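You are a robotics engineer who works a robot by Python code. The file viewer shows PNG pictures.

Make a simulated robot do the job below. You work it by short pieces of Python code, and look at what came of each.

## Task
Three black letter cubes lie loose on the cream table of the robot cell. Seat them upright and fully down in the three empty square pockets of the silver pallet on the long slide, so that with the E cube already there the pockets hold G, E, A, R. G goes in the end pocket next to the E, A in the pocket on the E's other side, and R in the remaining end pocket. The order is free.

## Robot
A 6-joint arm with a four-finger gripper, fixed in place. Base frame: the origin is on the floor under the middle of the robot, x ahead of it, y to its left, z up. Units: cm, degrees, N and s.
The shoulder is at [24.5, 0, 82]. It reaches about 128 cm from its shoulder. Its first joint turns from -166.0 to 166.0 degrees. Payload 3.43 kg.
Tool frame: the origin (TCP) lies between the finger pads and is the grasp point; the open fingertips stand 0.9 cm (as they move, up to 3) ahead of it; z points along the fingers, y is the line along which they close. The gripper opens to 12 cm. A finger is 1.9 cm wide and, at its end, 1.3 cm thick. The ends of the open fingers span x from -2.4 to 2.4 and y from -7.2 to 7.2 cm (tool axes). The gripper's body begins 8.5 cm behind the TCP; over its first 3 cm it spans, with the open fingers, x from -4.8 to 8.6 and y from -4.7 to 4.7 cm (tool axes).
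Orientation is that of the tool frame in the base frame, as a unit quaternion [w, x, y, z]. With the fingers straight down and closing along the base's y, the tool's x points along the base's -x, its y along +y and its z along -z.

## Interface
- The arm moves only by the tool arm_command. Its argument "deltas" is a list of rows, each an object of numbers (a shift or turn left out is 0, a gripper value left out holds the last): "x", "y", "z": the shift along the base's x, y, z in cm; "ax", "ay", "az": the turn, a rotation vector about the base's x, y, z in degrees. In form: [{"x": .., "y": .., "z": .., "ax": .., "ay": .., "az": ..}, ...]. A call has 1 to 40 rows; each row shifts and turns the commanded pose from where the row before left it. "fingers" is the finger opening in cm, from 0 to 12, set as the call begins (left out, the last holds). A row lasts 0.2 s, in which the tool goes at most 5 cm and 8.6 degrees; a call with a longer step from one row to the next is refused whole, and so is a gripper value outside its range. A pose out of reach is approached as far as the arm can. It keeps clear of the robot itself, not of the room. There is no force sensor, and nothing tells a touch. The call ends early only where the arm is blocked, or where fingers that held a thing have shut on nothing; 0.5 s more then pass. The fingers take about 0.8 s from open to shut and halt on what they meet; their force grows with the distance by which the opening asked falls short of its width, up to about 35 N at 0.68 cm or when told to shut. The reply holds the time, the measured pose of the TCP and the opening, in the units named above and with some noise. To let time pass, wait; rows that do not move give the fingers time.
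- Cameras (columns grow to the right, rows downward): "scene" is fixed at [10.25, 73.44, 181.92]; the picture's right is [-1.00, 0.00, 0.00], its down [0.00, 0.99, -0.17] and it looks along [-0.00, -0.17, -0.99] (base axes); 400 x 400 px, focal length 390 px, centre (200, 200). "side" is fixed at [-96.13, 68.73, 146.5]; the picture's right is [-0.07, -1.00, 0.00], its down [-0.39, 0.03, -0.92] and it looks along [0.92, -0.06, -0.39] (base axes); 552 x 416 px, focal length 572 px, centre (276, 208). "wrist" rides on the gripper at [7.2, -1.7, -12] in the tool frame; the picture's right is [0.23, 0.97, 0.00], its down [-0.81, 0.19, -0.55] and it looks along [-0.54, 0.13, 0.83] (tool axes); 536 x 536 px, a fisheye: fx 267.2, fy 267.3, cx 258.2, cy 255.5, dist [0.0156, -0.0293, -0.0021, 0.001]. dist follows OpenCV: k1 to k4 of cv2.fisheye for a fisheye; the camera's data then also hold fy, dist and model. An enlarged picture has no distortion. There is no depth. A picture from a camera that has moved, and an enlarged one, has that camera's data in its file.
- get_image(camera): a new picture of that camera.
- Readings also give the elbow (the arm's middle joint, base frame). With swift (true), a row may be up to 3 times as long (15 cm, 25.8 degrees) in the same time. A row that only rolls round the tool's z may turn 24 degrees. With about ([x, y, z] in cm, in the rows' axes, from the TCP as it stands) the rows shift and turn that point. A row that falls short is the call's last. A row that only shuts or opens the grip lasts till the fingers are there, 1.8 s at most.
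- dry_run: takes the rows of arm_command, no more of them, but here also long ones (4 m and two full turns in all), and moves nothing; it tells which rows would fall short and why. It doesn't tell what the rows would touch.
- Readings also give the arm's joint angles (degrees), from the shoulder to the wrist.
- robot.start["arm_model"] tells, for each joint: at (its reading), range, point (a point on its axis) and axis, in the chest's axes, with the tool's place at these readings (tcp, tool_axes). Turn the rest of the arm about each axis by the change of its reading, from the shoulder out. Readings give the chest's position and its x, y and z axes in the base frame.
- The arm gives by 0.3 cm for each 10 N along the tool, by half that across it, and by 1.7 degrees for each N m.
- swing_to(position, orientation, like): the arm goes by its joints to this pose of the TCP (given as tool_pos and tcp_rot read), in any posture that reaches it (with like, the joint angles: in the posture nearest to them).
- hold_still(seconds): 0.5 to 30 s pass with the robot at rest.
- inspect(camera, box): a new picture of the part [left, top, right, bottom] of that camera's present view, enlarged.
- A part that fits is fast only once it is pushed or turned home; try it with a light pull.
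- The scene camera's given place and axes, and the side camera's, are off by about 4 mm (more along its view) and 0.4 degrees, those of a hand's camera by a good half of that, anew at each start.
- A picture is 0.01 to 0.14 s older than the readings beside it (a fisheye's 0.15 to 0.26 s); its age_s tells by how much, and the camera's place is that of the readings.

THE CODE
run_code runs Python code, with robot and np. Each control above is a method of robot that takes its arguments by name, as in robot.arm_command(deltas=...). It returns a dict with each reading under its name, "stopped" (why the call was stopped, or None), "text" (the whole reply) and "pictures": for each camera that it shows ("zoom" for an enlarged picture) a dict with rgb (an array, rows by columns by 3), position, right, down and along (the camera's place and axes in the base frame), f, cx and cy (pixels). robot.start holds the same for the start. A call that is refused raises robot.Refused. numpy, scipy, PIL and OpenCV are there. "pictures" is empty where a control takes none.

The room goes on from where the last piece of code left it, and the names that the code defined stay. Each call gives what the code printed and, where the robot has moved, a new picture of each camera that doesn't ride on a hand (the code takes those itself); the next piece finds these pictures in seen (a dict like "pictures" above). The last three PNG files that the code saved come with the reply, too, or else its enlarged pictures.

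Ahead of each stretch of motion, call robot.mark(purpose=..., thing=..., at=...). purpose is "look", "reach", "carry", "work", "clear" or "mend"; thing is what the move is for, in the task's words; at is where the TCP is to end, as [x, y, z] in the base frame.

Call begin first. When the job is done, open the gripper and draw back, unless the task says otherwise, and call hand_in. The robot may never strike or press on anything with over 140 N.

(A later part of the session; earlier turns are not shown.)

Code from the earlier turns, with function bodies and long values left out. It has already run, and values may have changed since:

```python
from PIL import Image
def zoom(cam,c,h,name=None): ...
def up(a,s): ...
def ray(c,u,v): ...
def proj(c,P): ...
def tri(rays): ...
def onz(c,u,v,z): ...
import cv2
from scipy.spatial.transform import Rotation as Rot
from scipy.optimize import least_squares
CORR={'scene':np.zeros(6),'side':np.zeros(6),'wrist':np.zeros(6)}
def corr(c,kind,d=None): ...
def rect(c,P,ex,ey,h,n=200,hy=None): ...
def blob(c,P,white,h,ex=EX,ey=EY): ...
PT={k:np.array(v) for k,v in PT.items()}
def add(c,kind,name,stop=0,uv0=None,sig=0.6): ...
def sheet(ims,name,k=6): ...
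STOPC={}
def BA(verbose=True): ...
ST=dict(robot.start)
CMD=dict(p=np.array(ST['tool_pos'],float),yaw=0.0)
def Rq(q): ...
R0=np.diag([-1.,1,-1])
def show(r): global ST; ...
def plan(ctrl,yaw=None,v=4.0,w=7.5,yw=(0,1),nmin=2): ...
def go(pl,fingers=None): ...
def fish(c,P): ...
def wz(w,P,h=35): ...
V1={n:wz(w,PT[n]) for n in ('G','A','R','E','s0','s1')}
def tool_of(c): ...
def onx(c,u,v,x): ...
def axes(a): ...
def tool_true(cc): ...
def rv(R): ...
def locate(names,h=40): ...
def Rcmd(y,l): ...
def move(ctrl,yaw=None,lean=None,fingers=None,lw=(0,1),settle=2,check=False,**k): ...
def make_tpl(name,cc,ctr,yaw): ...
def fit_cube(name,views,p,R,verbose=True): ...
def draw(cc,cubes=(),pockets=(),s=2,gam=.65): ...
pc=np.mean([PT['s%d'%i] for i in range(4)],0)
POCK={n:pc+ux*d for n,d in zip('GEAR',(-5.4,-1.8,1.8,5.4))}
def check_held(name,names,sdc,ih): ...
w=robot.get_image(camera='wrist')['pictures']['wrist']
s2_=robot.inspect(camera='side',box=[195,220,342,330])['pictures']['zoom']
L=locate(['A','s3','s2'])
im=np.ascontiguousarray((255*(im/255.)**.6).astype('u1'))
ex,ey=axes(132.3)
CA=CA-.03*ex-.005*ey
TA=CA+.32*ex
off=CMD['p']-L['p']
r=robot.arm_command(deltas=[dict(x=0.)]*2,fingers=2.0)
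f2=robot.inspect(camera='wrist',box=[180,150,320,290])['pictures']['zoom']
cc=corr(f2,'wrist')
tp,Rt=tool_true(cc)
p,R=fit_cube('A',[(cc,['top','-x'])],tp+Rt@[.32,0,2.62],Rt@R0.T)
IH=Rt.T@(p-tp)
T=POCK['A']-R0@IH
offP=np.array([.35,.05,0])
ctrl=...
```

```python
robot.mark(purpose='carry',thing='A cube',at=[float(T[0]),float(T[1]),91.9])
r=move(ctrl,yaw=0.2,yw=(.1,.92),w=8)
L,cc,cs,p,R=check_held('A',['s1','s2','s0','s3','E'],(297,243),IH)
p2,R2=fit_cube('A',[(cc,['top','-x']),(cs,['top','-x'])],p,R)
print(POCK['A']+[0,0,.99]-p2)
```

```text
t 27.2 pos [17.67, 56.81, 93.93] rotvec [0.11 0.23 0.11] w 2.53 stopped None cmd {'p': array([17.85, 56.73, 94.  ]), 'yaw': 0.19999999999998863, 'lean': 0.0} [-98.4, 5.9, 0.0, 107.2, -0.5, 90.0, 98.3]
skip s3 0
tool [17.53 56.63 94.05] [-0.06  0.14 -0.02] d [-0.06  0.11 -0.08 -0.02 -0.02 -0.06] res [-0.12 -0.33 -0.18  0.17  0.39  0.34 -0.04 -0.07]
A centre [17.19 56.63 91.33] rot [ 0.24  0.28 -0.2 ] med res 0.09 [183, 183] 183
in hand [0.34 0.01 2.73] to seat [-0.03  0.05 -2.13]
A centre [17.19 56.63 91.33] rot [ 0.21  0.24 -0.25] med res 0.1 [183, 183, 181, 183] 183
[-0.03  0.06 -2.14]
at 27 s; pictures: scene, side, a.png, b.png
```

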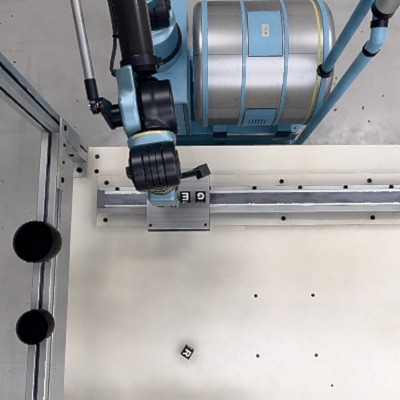

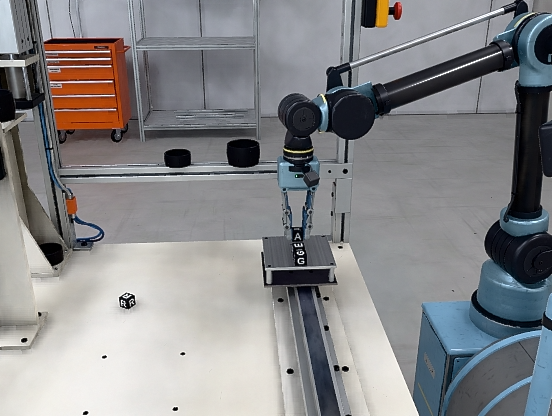

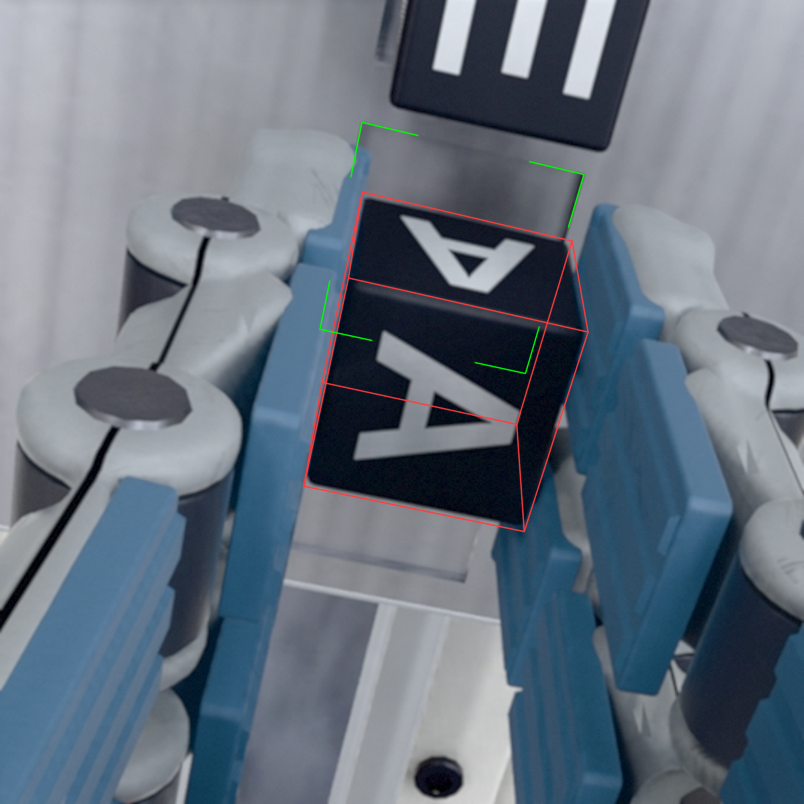

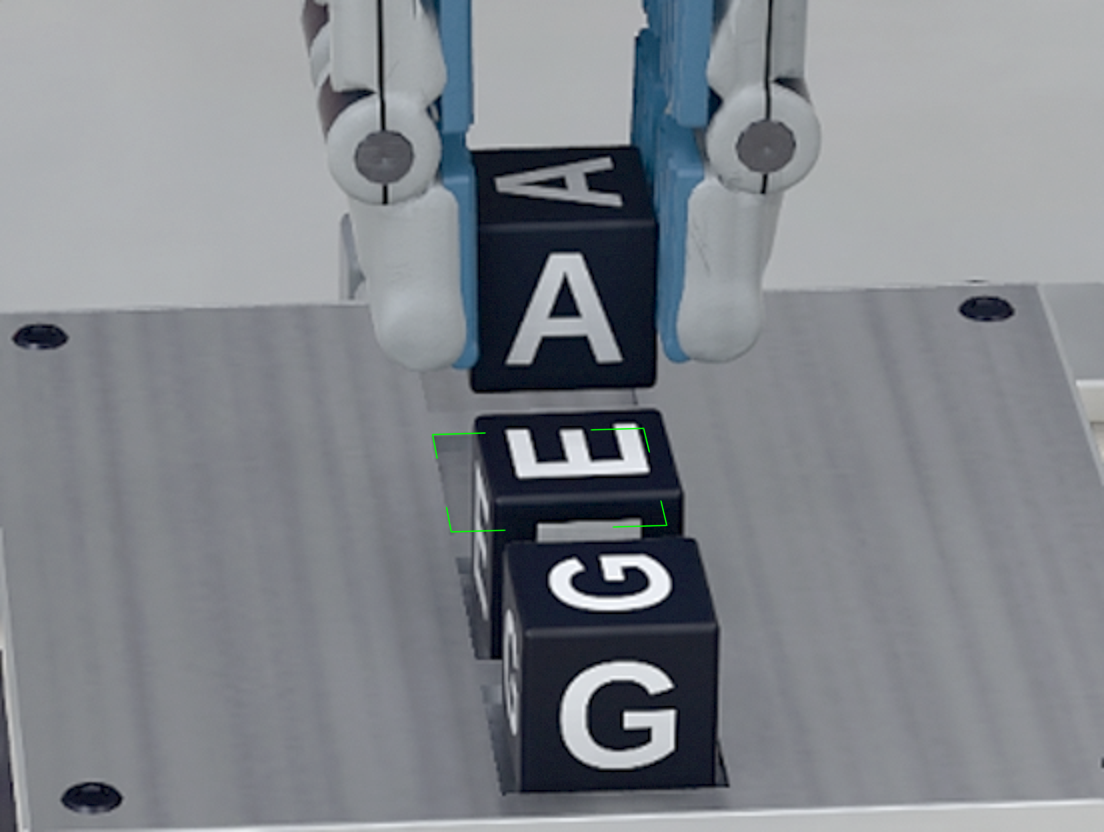

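```python
r=move([CMD['p']+[0,.08,-2.12]],v=0.8)
L,cc,cs,p,R=check_held('A',['s1','s2','E'],(297,245),IH)
```

```text
t 28.5 pos [17.6, 56.76, 91.78] rotvec [0.11 0.23 0.11] w 2.53 stopped None cmd {'p': array([17.85, 56.81, 91.88]), 'yaw': 0.19999999999998863, 'lean': 0.0} [-98.4, 6.8, 0.0, 109.8, -0.5, 90.0, 98.3]
tool [17.46 56.76 92.04] [-0.05  0.21 -0.02] d [ 0.   -0.06 -0.12  0.02 -0.01 -0.05] res [-0.19 -0.01 -0.11 -0.02  0.39  0.01]
A centre [17.12 56.77 89.31] rot [ 0.2   0.34 -0.23] med res 0.1 [183, 174] 183
in hand [0.33 0.01 2.73] to seat [ 0.05 -0.08 -0.12]
at 29 s; pictures: scene, side, a.png, b.png
```

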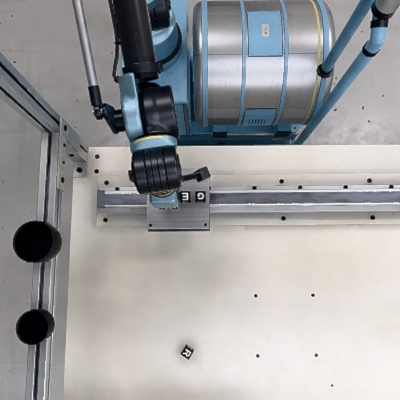

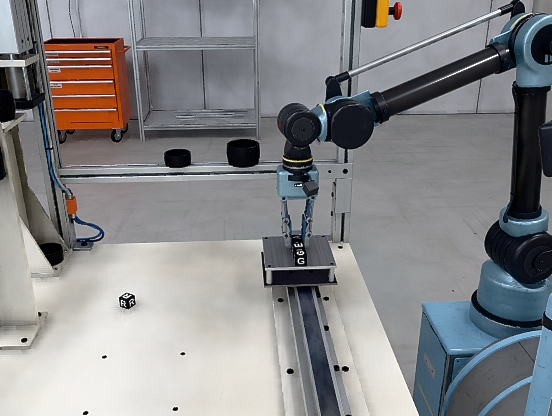

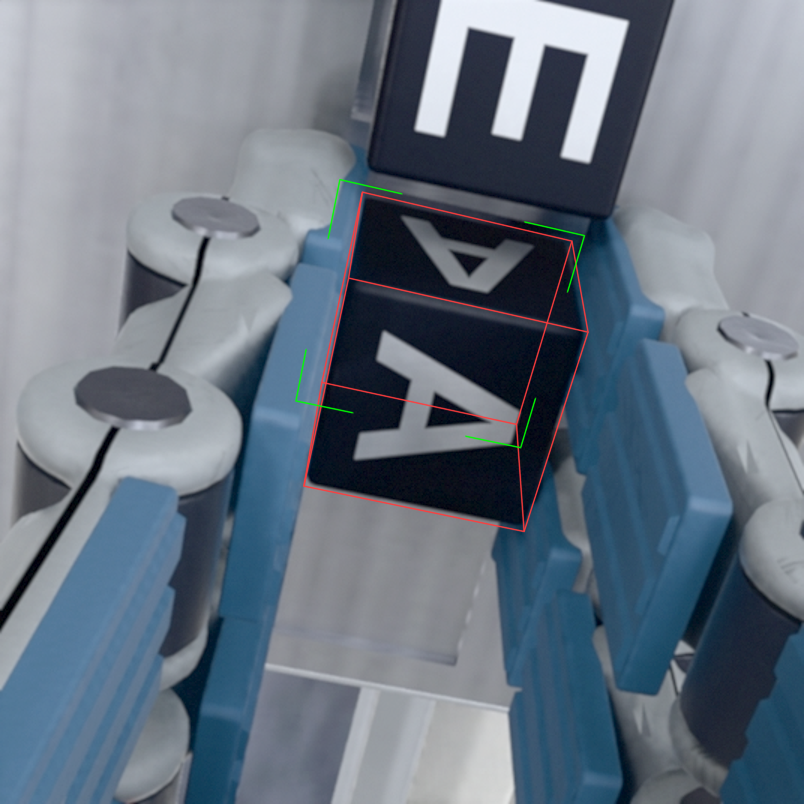

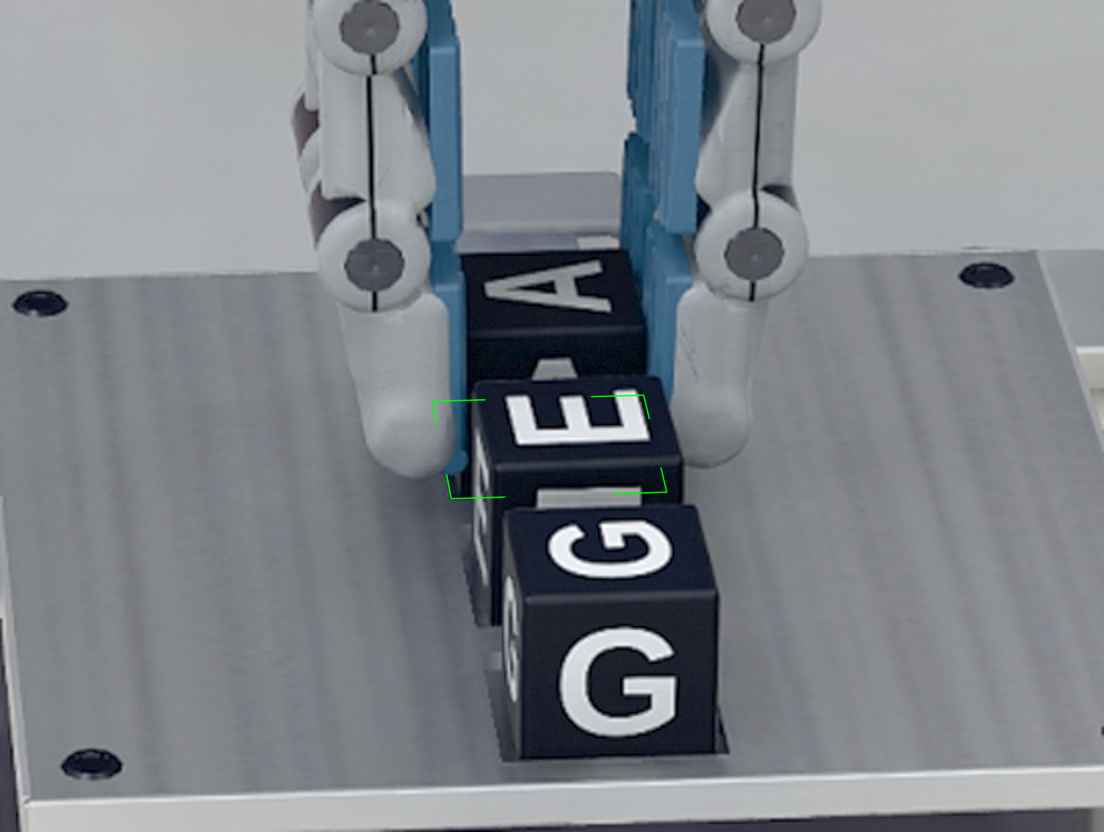

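```python
r=move([CMD['p']+[.03,-.05,-.17]],v=0.8,nmin=1,settle=1)
L,cc,cs,p,R=check_held('A',['s1','s2','E'],(297,245),IH)
assert p[2]<89.3 and np.abs(p-POCK['A'])[:2].max()<.17
c=corr(zoom('scene',(187,352),20),'scene');uv,ar,im=blob(c,PT['R'],True,1.6);dR=onz(c,*uv,PT['R'][2])-PT['R'];print('R shift',dR,ar)
assert np.abs(dR).max()<.1
robot.mark(purpose='clear',thing='A cube',at=[17.5,56.7,95.0])
show(robot.arm_command(deltas=[dict(x=0.)],fingers=4.2))
assert ST['width']>3.6
r=move([CMD['p']+[0,0,3.2]],v=2.0,settle=0)
ex,ey=axes(57.4);CR=PT['R']+.025*ex-.06*ey;TR=CR+.32*ex
off=np.array([.35,0,-.1])
robot.mark(purpose='reach',thing='R cube',at=[float(TR[0]),float(TR[1]),80.6])
ctrl=[np.array(c)+off for c in [(17.3,61,98),(TR[0],TR[1]-3,96),(TR[0],TR[1],91),(TR[0],TR[1],83.5)]]
move(ctrl,yaw=57.6,yw=(.05,.85),check=True)
r=move(ctrl,yaw=57.6,yw=(.05,.85))
w=robot.get_image(camera='wrist')['pictures']['wrist']
Image.fromarray(up(w['rgb'],1.5)).save('a.png')
zq=robot.inspect(camera='side',box=[255,215,345,283])['pictures']['zoom']
Image.fromarray(up(zq['rgb'],2)).save('b.png')
```

```text
t 29.0 pos [17.57, 56.88, 91.75] rotvec [0.11 0.23 0.11] w 2.53 stopped None cmd {'p': array([17.88, 56.76, 91.71]), 'yaw': 0.19999999999998863, 'lean': 0.0} [-98.3, 6.8, 0.0, 110.1, -0.5, 90.0, 98.2]
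tool [17.46 56.75 91.94] [-0.06  0.12 -0.02] d [ 0.07 -0.09 -0.09  0.03 -0.02 -0.03] res [-0.11 -0.09 -0.17 -0.03  0.41  0.11]
A centre [17.12 56.75 89.21] rot [ 0.19  0.24 -0.23] med res 0.11 [183, 174] 183
in hand [0.33 0.01 2.73] to seat [ 0.04 -0.07 -0.01]
R shift [-0.  0.  0.] 1.39136
t 29.6 pos [17.59, 56.87, 91.7] rotvec [0.11 0.   0.11] w 4.23 stopped None cmd {'p': array([17.88, 56.76, 91.71]), 'yaw': 0.19999999999998863, 'lean': 0.0} [-98.4, 6.8, 0.0, 110.1, -0.7, 90.0, 98.3]
t 30.4 pos [17.69, 56.91, 94.96] rotvec [0.11 0.   0.11] w 4.23 stopped None cmd {'p': array([17.88, 56.76, 94.91]), 'yaw': 0.19999999999998863, 'lean': 0.0} [-98.5, 5.7, 0.0, 105.9, -0.7, 90.0, 98.4]
[[17.88 56.76 94.91  0.2   0.  ]
 [17.85 57.22 95.16  0.3   0.  ]
 [17.72 58.72 95.62  2.64  0.  ]
 [17.46 61.31 95.99  7.8   0.  ]
 [17.08 64.94 96.17 13.42  0.  ]
 [16.66 68.86 96.11 19.05  0.  ]
 [16.24 72.77 95.87 24.68  0.  ]
 [15.82 76.67 95.44 30.31  0.  ]
 [15.41 80.54 94.81 35.93  0.  ]
 [15.01 84.36 93.91 41.56  0.  ]
 [14.62 88.07 92.63 47.19  0.  ]
 [14.29 91.49 90.72 52.81  0.  ]
 [14.08 93.87 88.   56.72  0.  ]
 [14.02 94.64 85.5  57.6   0.  ]
 [14.02 94.77 83.93 57.6   0.  ]
 [14.02 94.77 83.4  57.6   0.  ]]
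every row is in reach
t 33.9 pos [13.92, 94.66, 83.31] rotvec [ 0.24  0.36 57.49] w 4.23 stopped None cmd {'p': array([14.02, 94.77, 83.4 ]), 'yaw': 57.6, 'lean': 0.0} [-97.2, 55.9, 0.0, 92.6, -0.4, 90.1, 39.7]
at 34 s; pictures: scene, side, a.png, b.png
```

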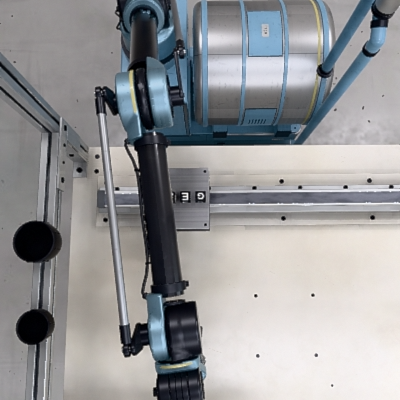

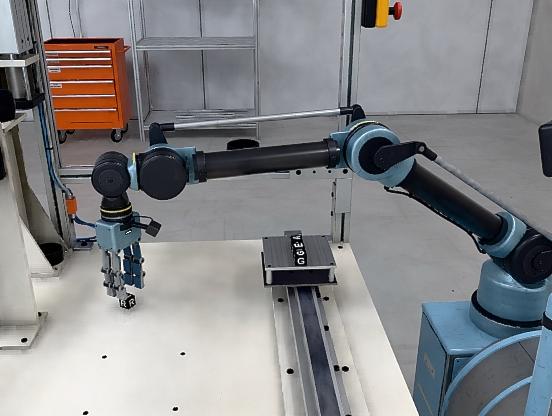

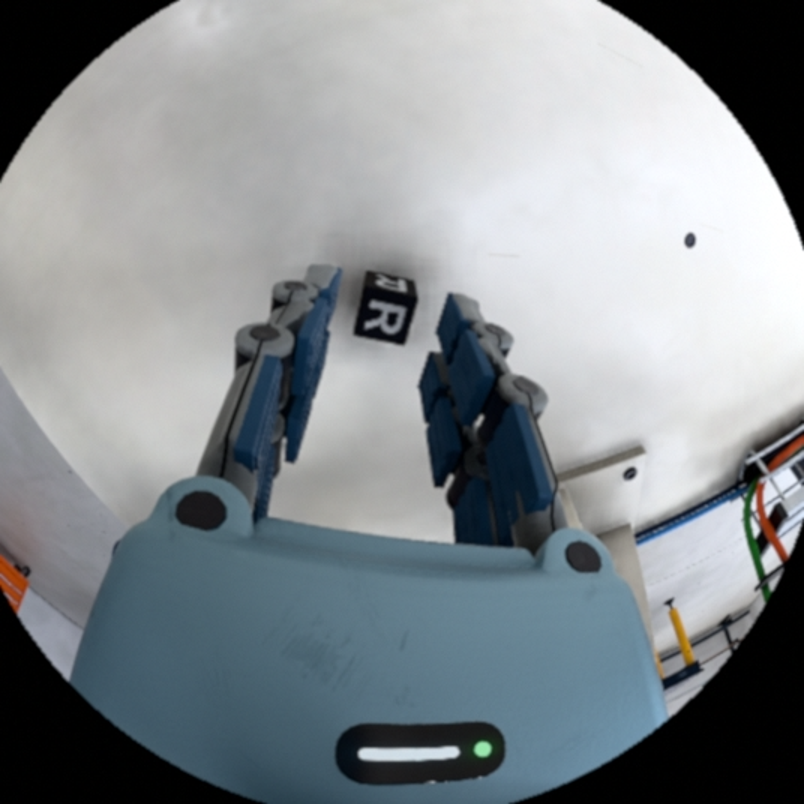

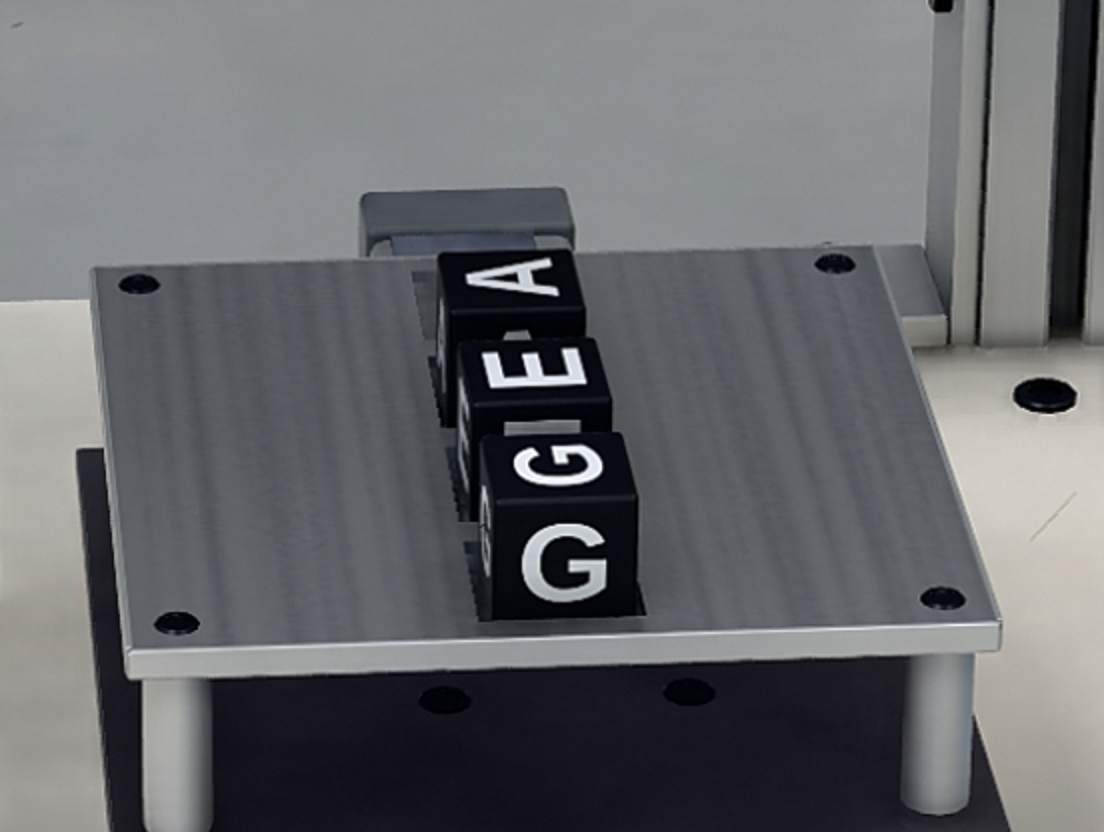

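```python
ca=corr(zoom('scene',(258,355),20),'scene');cb=corr(zoom('side',(104,357),20),'side')
P0=onz(ca,200,200,76.7);ua,ar,_=blob(ca,P0,False,.95);P0=onz(ca,*ua,76.7);ub,ar2,_=blob(cb,P0,False,.95)
PT['h0'],e=tri([ray(ca,*ua),ray(cb,*ub)]);print(PT['h0'],e,ar,ar2)
w=robot.get_image(camera='wrist')['pictures']['wrist']
cR=wz(w,PT['R'],40);ch=wz(w,PT['h0'],30)
uR,aR,_=blob(corr(cR,'wrist'),PT['R'],True,1.6);uh,ah,_=blob(corr(ch,'wrist'),PT['h0'],False,1.0);print(aR,ah)
ob=[(cR,'R',uR),(ch,'h0',uh)]
def res(d): return np.concatenate([(proj(corr(c,None,CORR['wrist']+d),PT[n])[0]-uv)/c['f']*np.linalg.norm(PT[n]-c['position'])/.012 for c,n,uv in ob]+[d/[.15,.15,.15,.08,.08,.1]])
s=least_squares(res,np.zeros(6));d=CORR['wrist']+s.x;tp,Rt=tool_true(corr(w,None,d));print(s.x,tp,rv(Rt),Rt.T@(CR-tp))
im,_=rect(corr(cR,None,d),CR,*axes(57.4),1.6,640);im=np.ascontiguousarray((255*(im/255.)**.6).astype('u1'))
cv2.rectangle(im,(70,70),(569,569),(255,0,0),1);Image.fromarray(im).save('c.png')
```

```text
[-4.5  95.9  76.71] [0.01, 0.01] 0.75963425 0.802503
1.387776 0.776
[ 0.15 -0.04  0.01  0.    0.02 -0.12] [13.66 94.59 83.48] [ 0.13  0.23 57.37] [0.15 0.08 4.3 ]
at 34 s; pictures: c.png
```

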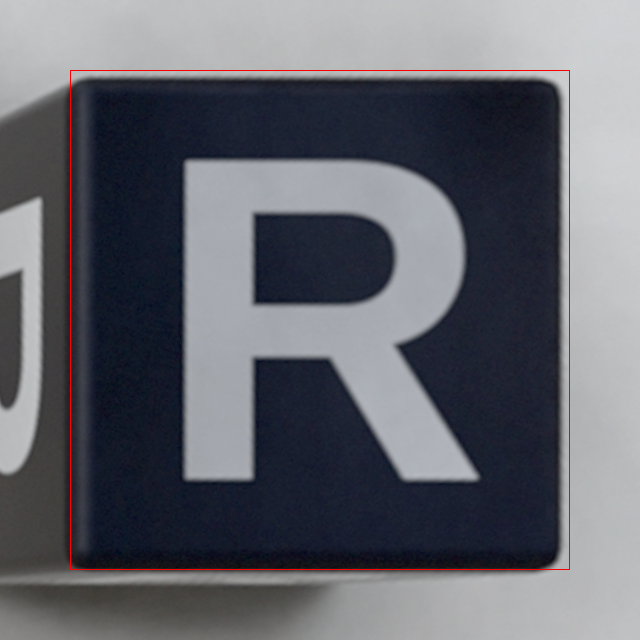

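```python
ex,ey=axes(57.4);CR=CR-.005*ex-.02*ey
make_tpl('R',corr(cR,None,d),CR,57.4)
TR=CR+.34*ex;off=CMD['p']-tp
r=move([np.array([TR[0],TR[1],80.6])+off],v=1.3,settle=0)
r=robot.arm_command(deltas=[dict(x=0.)]*2,fingers=2.0);show(r)
f2=robot.inspect(camera='wrist',box=[180,150,320,290])['pictures']['zoom']
cc=corr(f2,'wrist');tp,Rt=tool_true(cc)
p,R=fit_cube('R',[(cc,['top','-x'])],tp+Rt@[.32,0,2.65],Rt@R0.T)
IH=Rt.T@(p-tp);print('in hand',IH,np.degrees(Rot.from_matrix((Rt@R0.T).T@R).as_rotvec()))
Image.fromarray(draw(cc,[(p,R)],s=1.5)).save('a.png')
T=POCK['R']-R0@IH;print(T)
offP=np.array([.37,.05,0])
ctrl=[CMD['p']+[0,0,10],CMD['p']+[.5,-4,17],np.array([T[0],61,99])+offP,np.array([T[0],T[1],98])+offP,np.array([T[0],T[1],94.0])+offP]
move(ctrl,yaw=0,yw=(.1,.88),check=True)
```

```text
t 35.0 pos [13.86, 94.95, 80.47] rotvec [ 0.24  0.48 57.49] w 4.23 stopped None cmd {'p': array([14.05, 94.96, 80.52]), 'yaw': 57.6, 'lean': 0.0} [-97.1, 57.0, 0.0, 95.4, -0.4, 90.1, 39.6]
t 35.7 pos [13.77, 94.98, 80.54] rotvec [-0.12  0.   57.49] w 2.52 stopped None cmd {'p': array([14.05, 94.96, 80.52]), 'yaw': 57.6, 'lean': 0.0} [-97.3, 57.0, 0.0, 95.3, -0.8, 90.2, 39.8]
R centre [13.71 95.14 77.37] rot [11.33 -8.07 56.67] med res 0.79 [217, 133] 218
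in hand [-0.08  0.19  3.28] [  6.   -11.87  -0.39]
[20.68 56.5  91.48]
[[14.05 94.96 80.52 57.6   0.  ]
 [14.05 94.96 80.97 57.6   0.  ]
 [14.05 94.9  82.32 57.48  0.  ]
 [14.11 94.55 84.55 55.43  0.  ]
 [14.32 93.38 87.46 50.93  0.  ]
 [14.78 90.95 90.34 45.82  0.  ]
 [15.39 87.83 92.47 40.71  0.  ]
 [16.06 84.39 94.03 35.6   0.  ]
 [16.76 80.81 95.21 30.49  0.  ]
 [17.47 77.14 96.08 25.38  0.  ]
 [18.18 73.42 96.72 20.27  0.  ]
 [18.88 69.68 97.15 15.16  0.  ]
 [19.58 65.91 97.34 10.04  0.  ]
 [20.23 62.16 97.23  4.94  0.  ]
 [20.73 59.09 96.71  1.18  0.  ]
 [21.   57.14 95.66  0.    0.  ]
 [21.05 56.58 94.45  0.    0.  ]
 [21.05 56.55 94.    0.    0.  ]]
every row is in reach
at 36 s; pictures: scene, side, a.png
```

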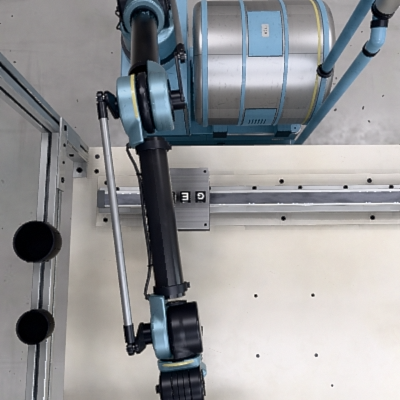

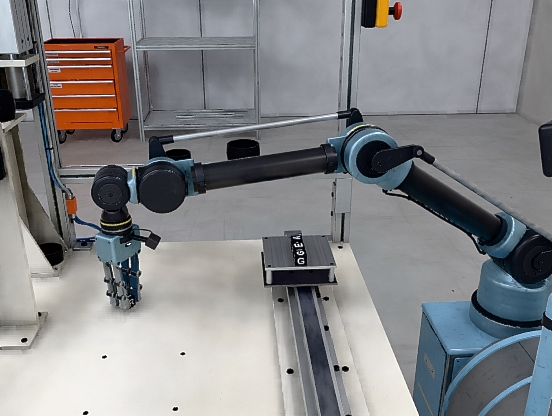

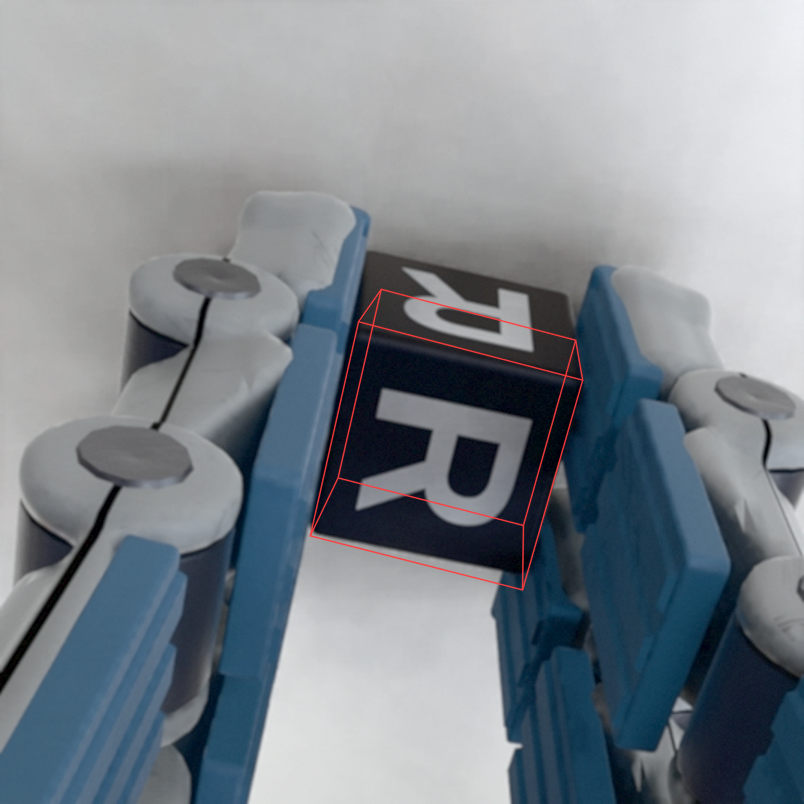

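```python
for ih in ([.4,0,2.8],[.45,0,2.7],[.42,0,2.75]):
    p,R=fit_cube('R',[(cc,['top','-x'])],tp+Rt@ih,Rt@R0.T)
    IH=Rt.T@(p-tp);print('in hand',IH,np.degrees(Rot.from_matrix((Rt@R0.T).T@R).as_rotvec()))
Image.fromarray(draw(cc,[(p,R)],s=1.5)).save('a.png')
```

```text
R centre [13.57 94.61 77.86] rot [ 1.15  0.41 57.73] med res 0.17 [218, 218] 218
in hand [0.44 0.02 2.78] [ 1.33 -0.05  0.43]
R centre [13.57 94.61 77.86] rot [ 1.15  0.41 57.73] med res 0.17 [218, 218] 218
in hand [0.44 0.02 2.78] [ 1.33 -0.05  0.43]
R centre [13.57 94.61 77.86] rot [ 1.15  0.41 57.73] med res 0.17 [218, 218] 218
in hand [0.44 0.02 2.78] [ 1.33 -0.05  0.43]
at 36 s; pictures: a.png
```

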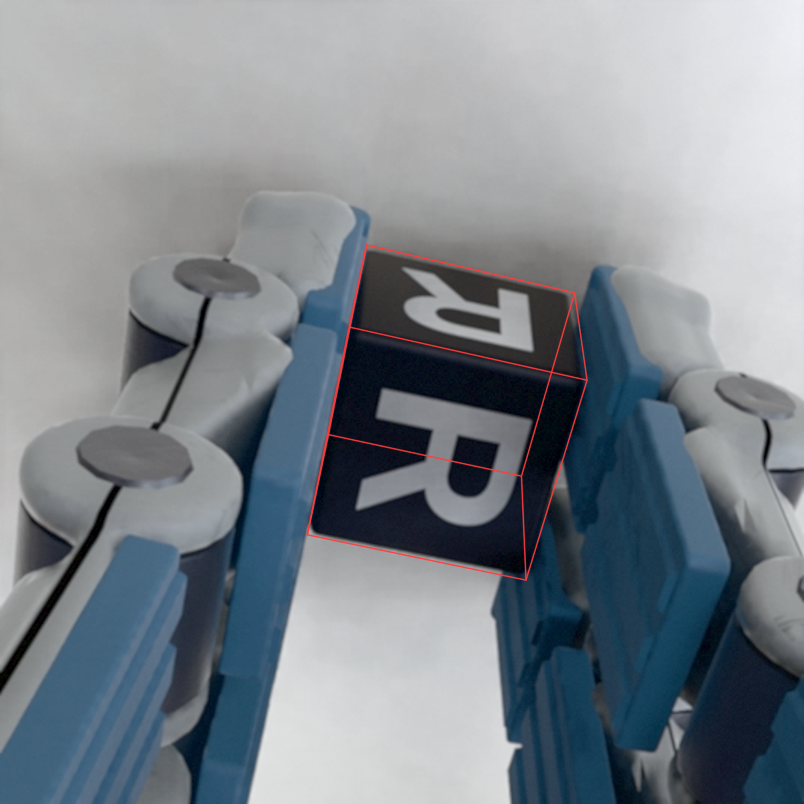

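```python
T=POCK['R']-R0@IH;print(T)
offP=np.array([.37,.03,0])
ctrl=[CMD['p']+[0,0,10],CMD['p']+[.5,-4,17],np.array([T[0],61,99])+offP,np.array([T[0],T[1],98])+offP,np.array([T[0],T[1],94.0])+offP]
robot.mark(purpose='carry',thing='R cube',at=[float(T[0]),float(T[1]),91.95])
r=move(ctrl,yaw=0.1,yw=(.1,.88),v=3.7)
L,cc,cs,p,R=check_held('R',['s1','s2','s0','s3','E'],(295,238),IH)
p2,R2=fit_cube('R',[(cc,['top','-x']),(cs,['top','-x'])],p,R)
print(POCK['R']+[0,0,.99]-p2)
```

```text
[21.2  56.67 90.99]
t 39.8 pos [21.38, 56.77, 93.95] rotvec [0.34 0.11 0.  ] w 2.52 stopped None cmd {'p': array([21.57, 56.7 , 94.  ]), 'yaw': 0.10000000000000142, 'lean': 0.0} [-94.7, 5.3, 0.0, 107.2, -0.6, 89.7, 94.8]
tool [21.26 56.61 94.1 ] [ 0.19 -0.02 -0.18] d [ 0.12 -0.07 -0.07 -0.06 -0.01 -0.05] res [-0.01 -0.25 -0.55  0.15  0.01 -0.2   0.95  0.33 -0.07  0.02]
R centre [20.82 56.64 91.33] rot [ 1.54 -0.1   0.25] med res 0.17 [218, 218] 218
in hand [0.44 0.02 2.78] to seat [-0.06  0.05 -2.13]
R centre [20.8  56.63 91.37] rot [ 1.23 -0.2  -0.06] med res 0.2 [218, 218, 218, 218] 218
[-0.04  0.06 -2.18]
at 40 s; pictures: scene, side, a.png, b.png
```

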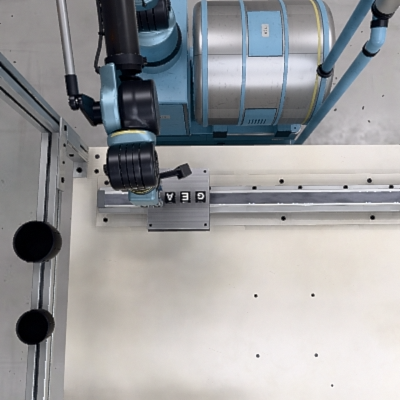

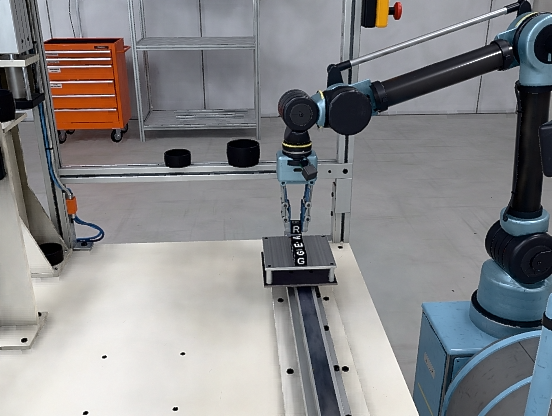

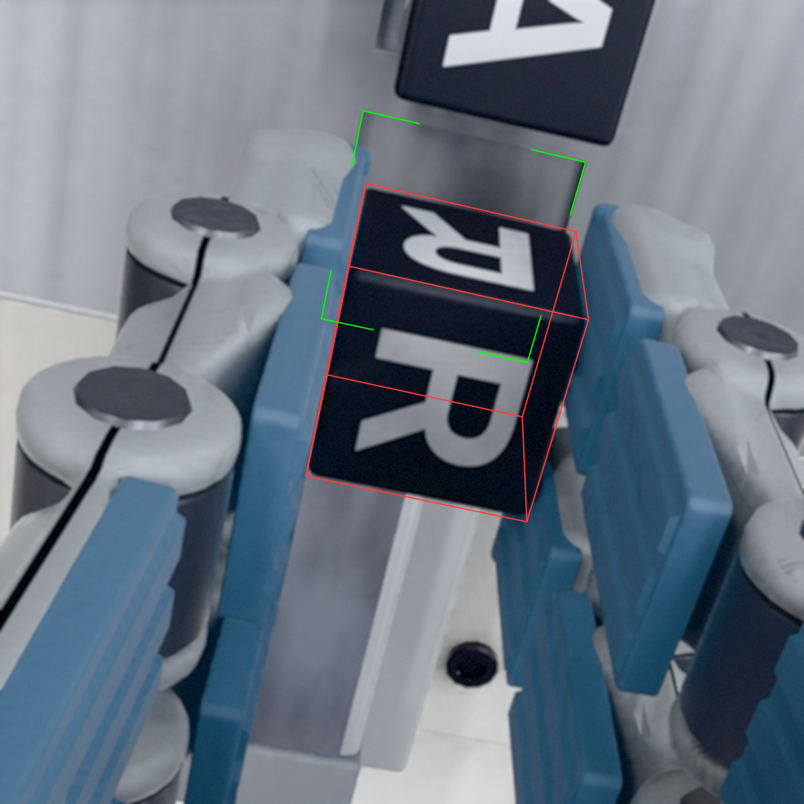

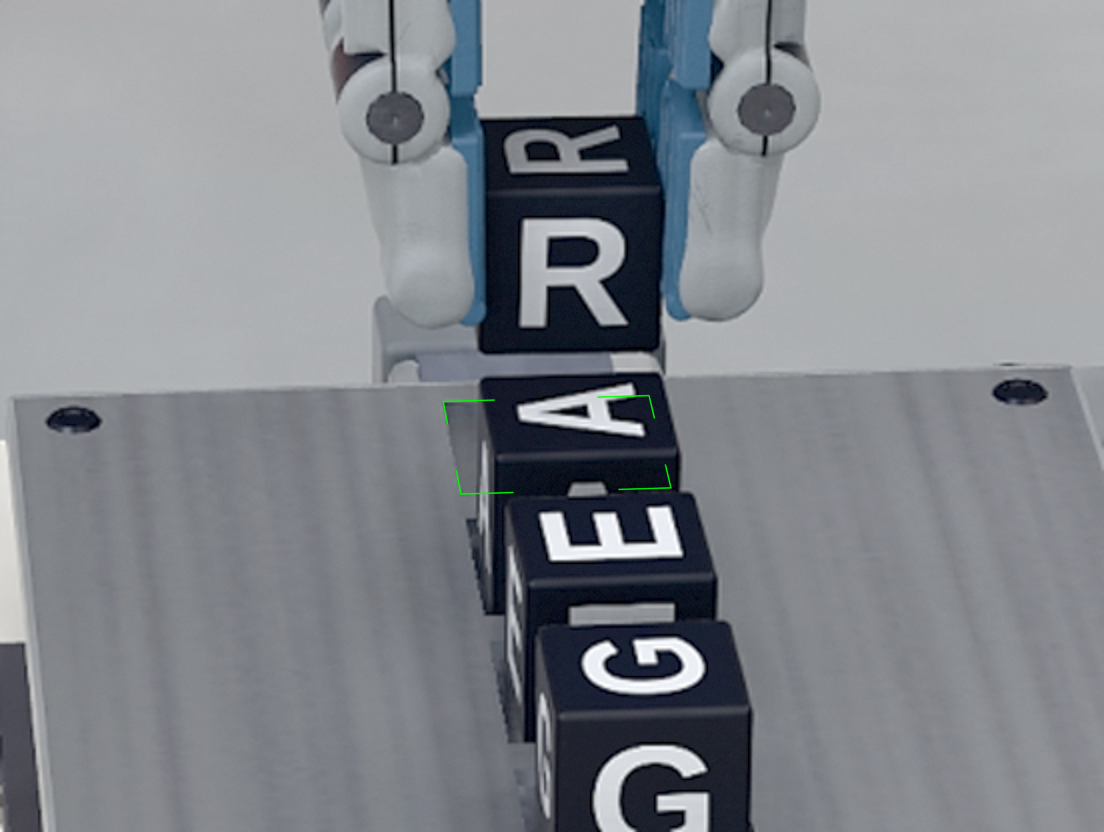

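```python
r=move([CMD['p']+[0,.09,-2.25]],lean=-1.1,lw=(0,.6),v=0.8)
L,cc,cs,p,R=check_held('R',['s1','s2','s0','s3','E'],(295,240),IH)
```

```text
t 41.1 pos [21.29, 56.91, 91.87] rotvec [-0.69  0.11 -0.11] w 2.52 stopped None cmd {'p': array([21.57, 56.79, 91.75]), 'yaw': 0.10000000000000142, 'lean': -1.1} [-94.6, 6.6, 0.0, 110.0, -0.5, 90.7, 94.6]
tool [21.32 56.73 91.92] [-0.85  0.12 -0.16] d [ 0.08 -0.03 -0.05 -0.06 -0.04 -0.04] res [ 0.22 -0.29 -0.52 -0.07  0.05  0.1   0.56  0.33 -0.1   0.12]
R centre [20.87 56.71 89.14] rot [ 0.5  -0.02  0.22] med res 0.17 [218, 211] 218
in hand [0.43 0.02 2.78] to seat [-0.11 -0.02  0.05]
at 41 s; pictures: scene, side, a.png, b.png
```

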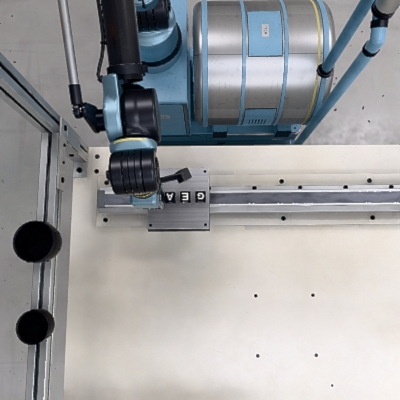

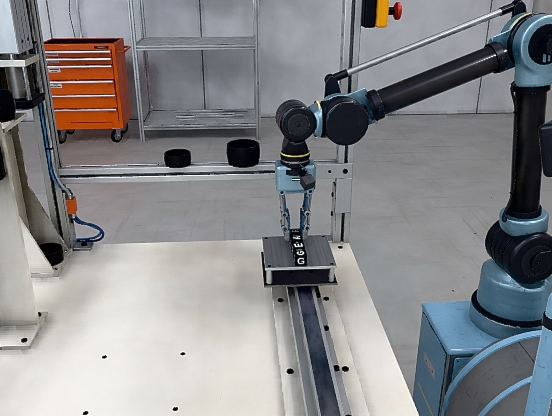

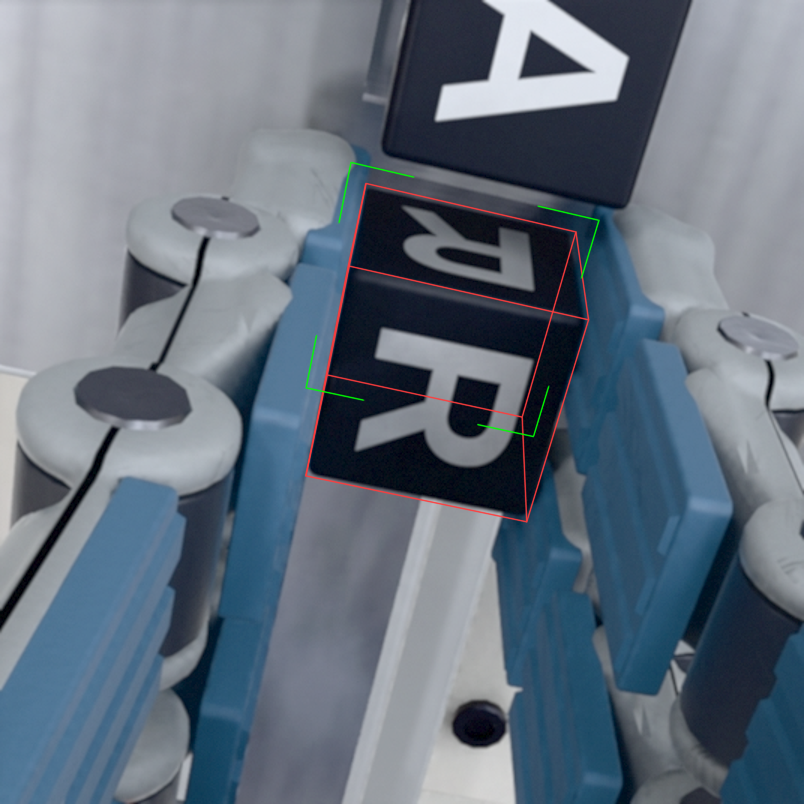

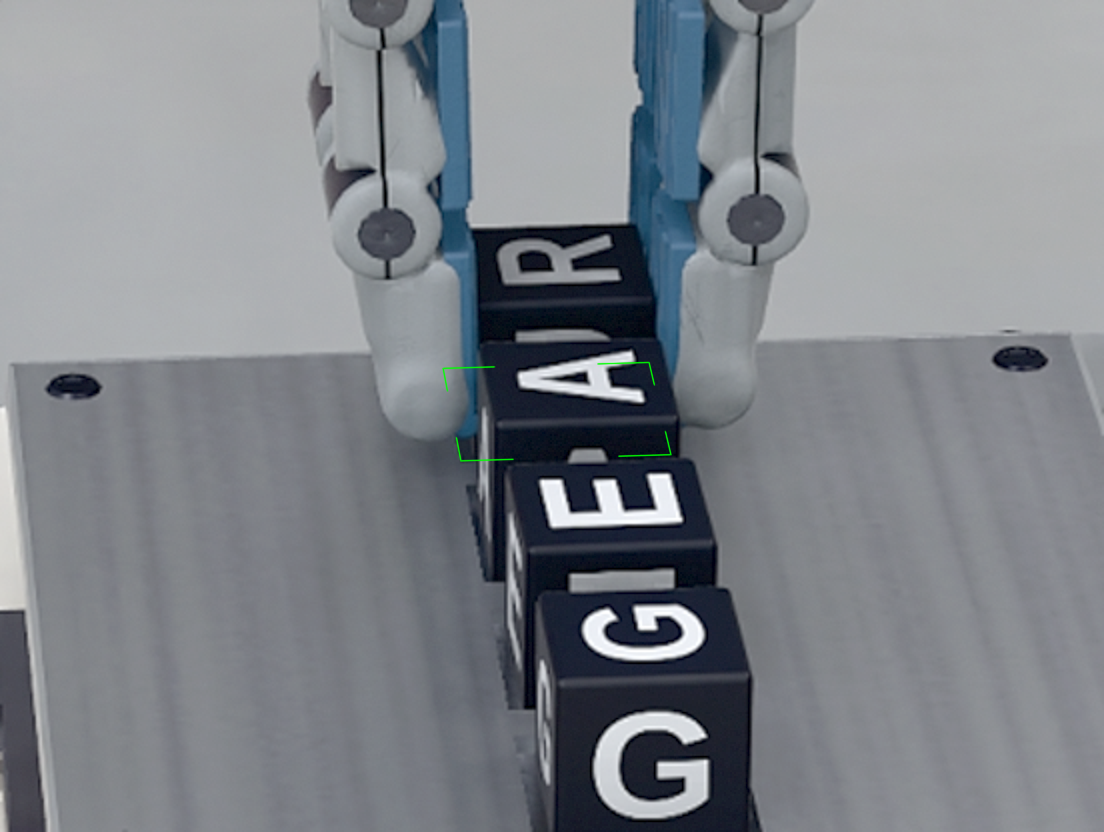

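```python
robot.mark(purpose='clear',thing='R cube',at=[20.5,43,109])
show(robot.arm_command(deltas=[dict(x=0.)],fingers=4.5))
assert ST['width']>3.6
ctrl=[CMD['p']+[0,0,8],CMD['p']+[0,0,14],(20.8,43,109)]
move(ctrl,lean=0,lw=(.3,1),check=True)
r=move(ctrl,lean=0,lw=(.3,1),fingers=12)
fa=corr(robot.inspect(camera='scene',box=[145,165,211,231])['pictures']['zoom'],'scene')
fb=corr(robot.inspect(camera='side',box=[255,212,345,280])['pictures']['zoom'],'side')
make_tpl('E',corr(V1['E'],None,CORR['wrist']+STOPC[1]),PT['E']+[.1,0,0],1.0)
for n in 'GEAR':
    p,R=fit_cube(n,[(fa,['top']),(fb,['top'])],POCK[n]+[0,0,.99],np.eye(3));print('   off seat',p-POCK[n]-[0,0,.99])
for n in ('s0','s1','s2','s3'):
    uv,ar,im=blob(fb,PT[n],False,.85);print(n,onz(fb,*uv,PT[n][2])-PT[n])
Image.fromarray(up(fa['rgb'],2.5)[::-1,::-1]).save('a.png');Image.fromarray(up(fb['rgb'],2)).save('b.png')
w=robot.get_image(camera='wrist')['pictures']['wrist'];Image.fromarray(up(wz(w,pc,65)['rgb'],2)).save('c.png')
```

```text
t 41.9 pos [21.3, 56.93, 91.83] rotvec [-1.03  0.23  0.  ] w 4.5 stopped None cmd {'p': array([21.57, 56.79, 91.75]), 'yaw': 0.10000000000000142, 'lean': -1.1} [-94.5, 6.9, 0.0, 110.0, -0.4, 91.2, 94.6]
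[[ 21.57  56.79  91.75   0.1   -1.1 ]
 [ 21.57  56.79  92.57   0.1   -1.1 ]
 [ 21.57  56.75  95.03   0.1   -1.1 ]
 [ 21.54  56.37  98.66   0.1   -1.09]
 [ 21.47  55.1  102.11   0.1   -0.98]
 [ 21.34  52.69 104.88   0.1   -0.77]
 [ 21.16  49.55 106.81   0.1   -0.51]
 [ 20.98  46.16 108.13   0.1   -0.26]
 [ 20.84  43.8  108.81   0.1   -0.07]
 [ 20.8   43.   109.     0.1    0.  ]]
every row is in reach
t 44.4 pos [20.59, 43.1, 109.01] rotvec [ 0.    0.23 -0.11] w 12.02 stopped None cmd {'p': array([ 20.8,  43. , 109. ]), 'yaw': 0.10000000000000142, 'lean': 0.0} [-97.4, -12.4, 0.0, 86.3, -0.6, 90.0, 97.4]
G centre [ 9.87 56.63 89.2 ] rot [ 0.16 -0.08  0.05] med res 0.08 [202, 202] 202
   off seat [-0.09 -0.05  0.  ]
E centre [13.54 56.68 89.19] rot [-0.04  0.17  0.96] med res 0.12 [245, 245] 245
   off seat [-0.02  0.   -0.  ]
A centre [17.2  56.75 89.19] rot [ 0.18 -0.01 -0.05] med res 0.09 [183, 180] 183
   off seat [ 0.04  0.06 -0.  ]
R centre [20.83 56.66 89.18] rot [-0.1   0.26  0.36] med res 0.11 [218, 218] 218
   off seat [ 0.06 -0.03 -0.01]
s0 [ 0.01 -0.02  0.  ]
s1 [ 0.02 -0.02  0.  ]
s2 [0.01 0.   0.  ]
s3 [-0.   -0.01  0.  ]
at 44 s; pictures: scene, side, a.png, b.png, c.png
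```

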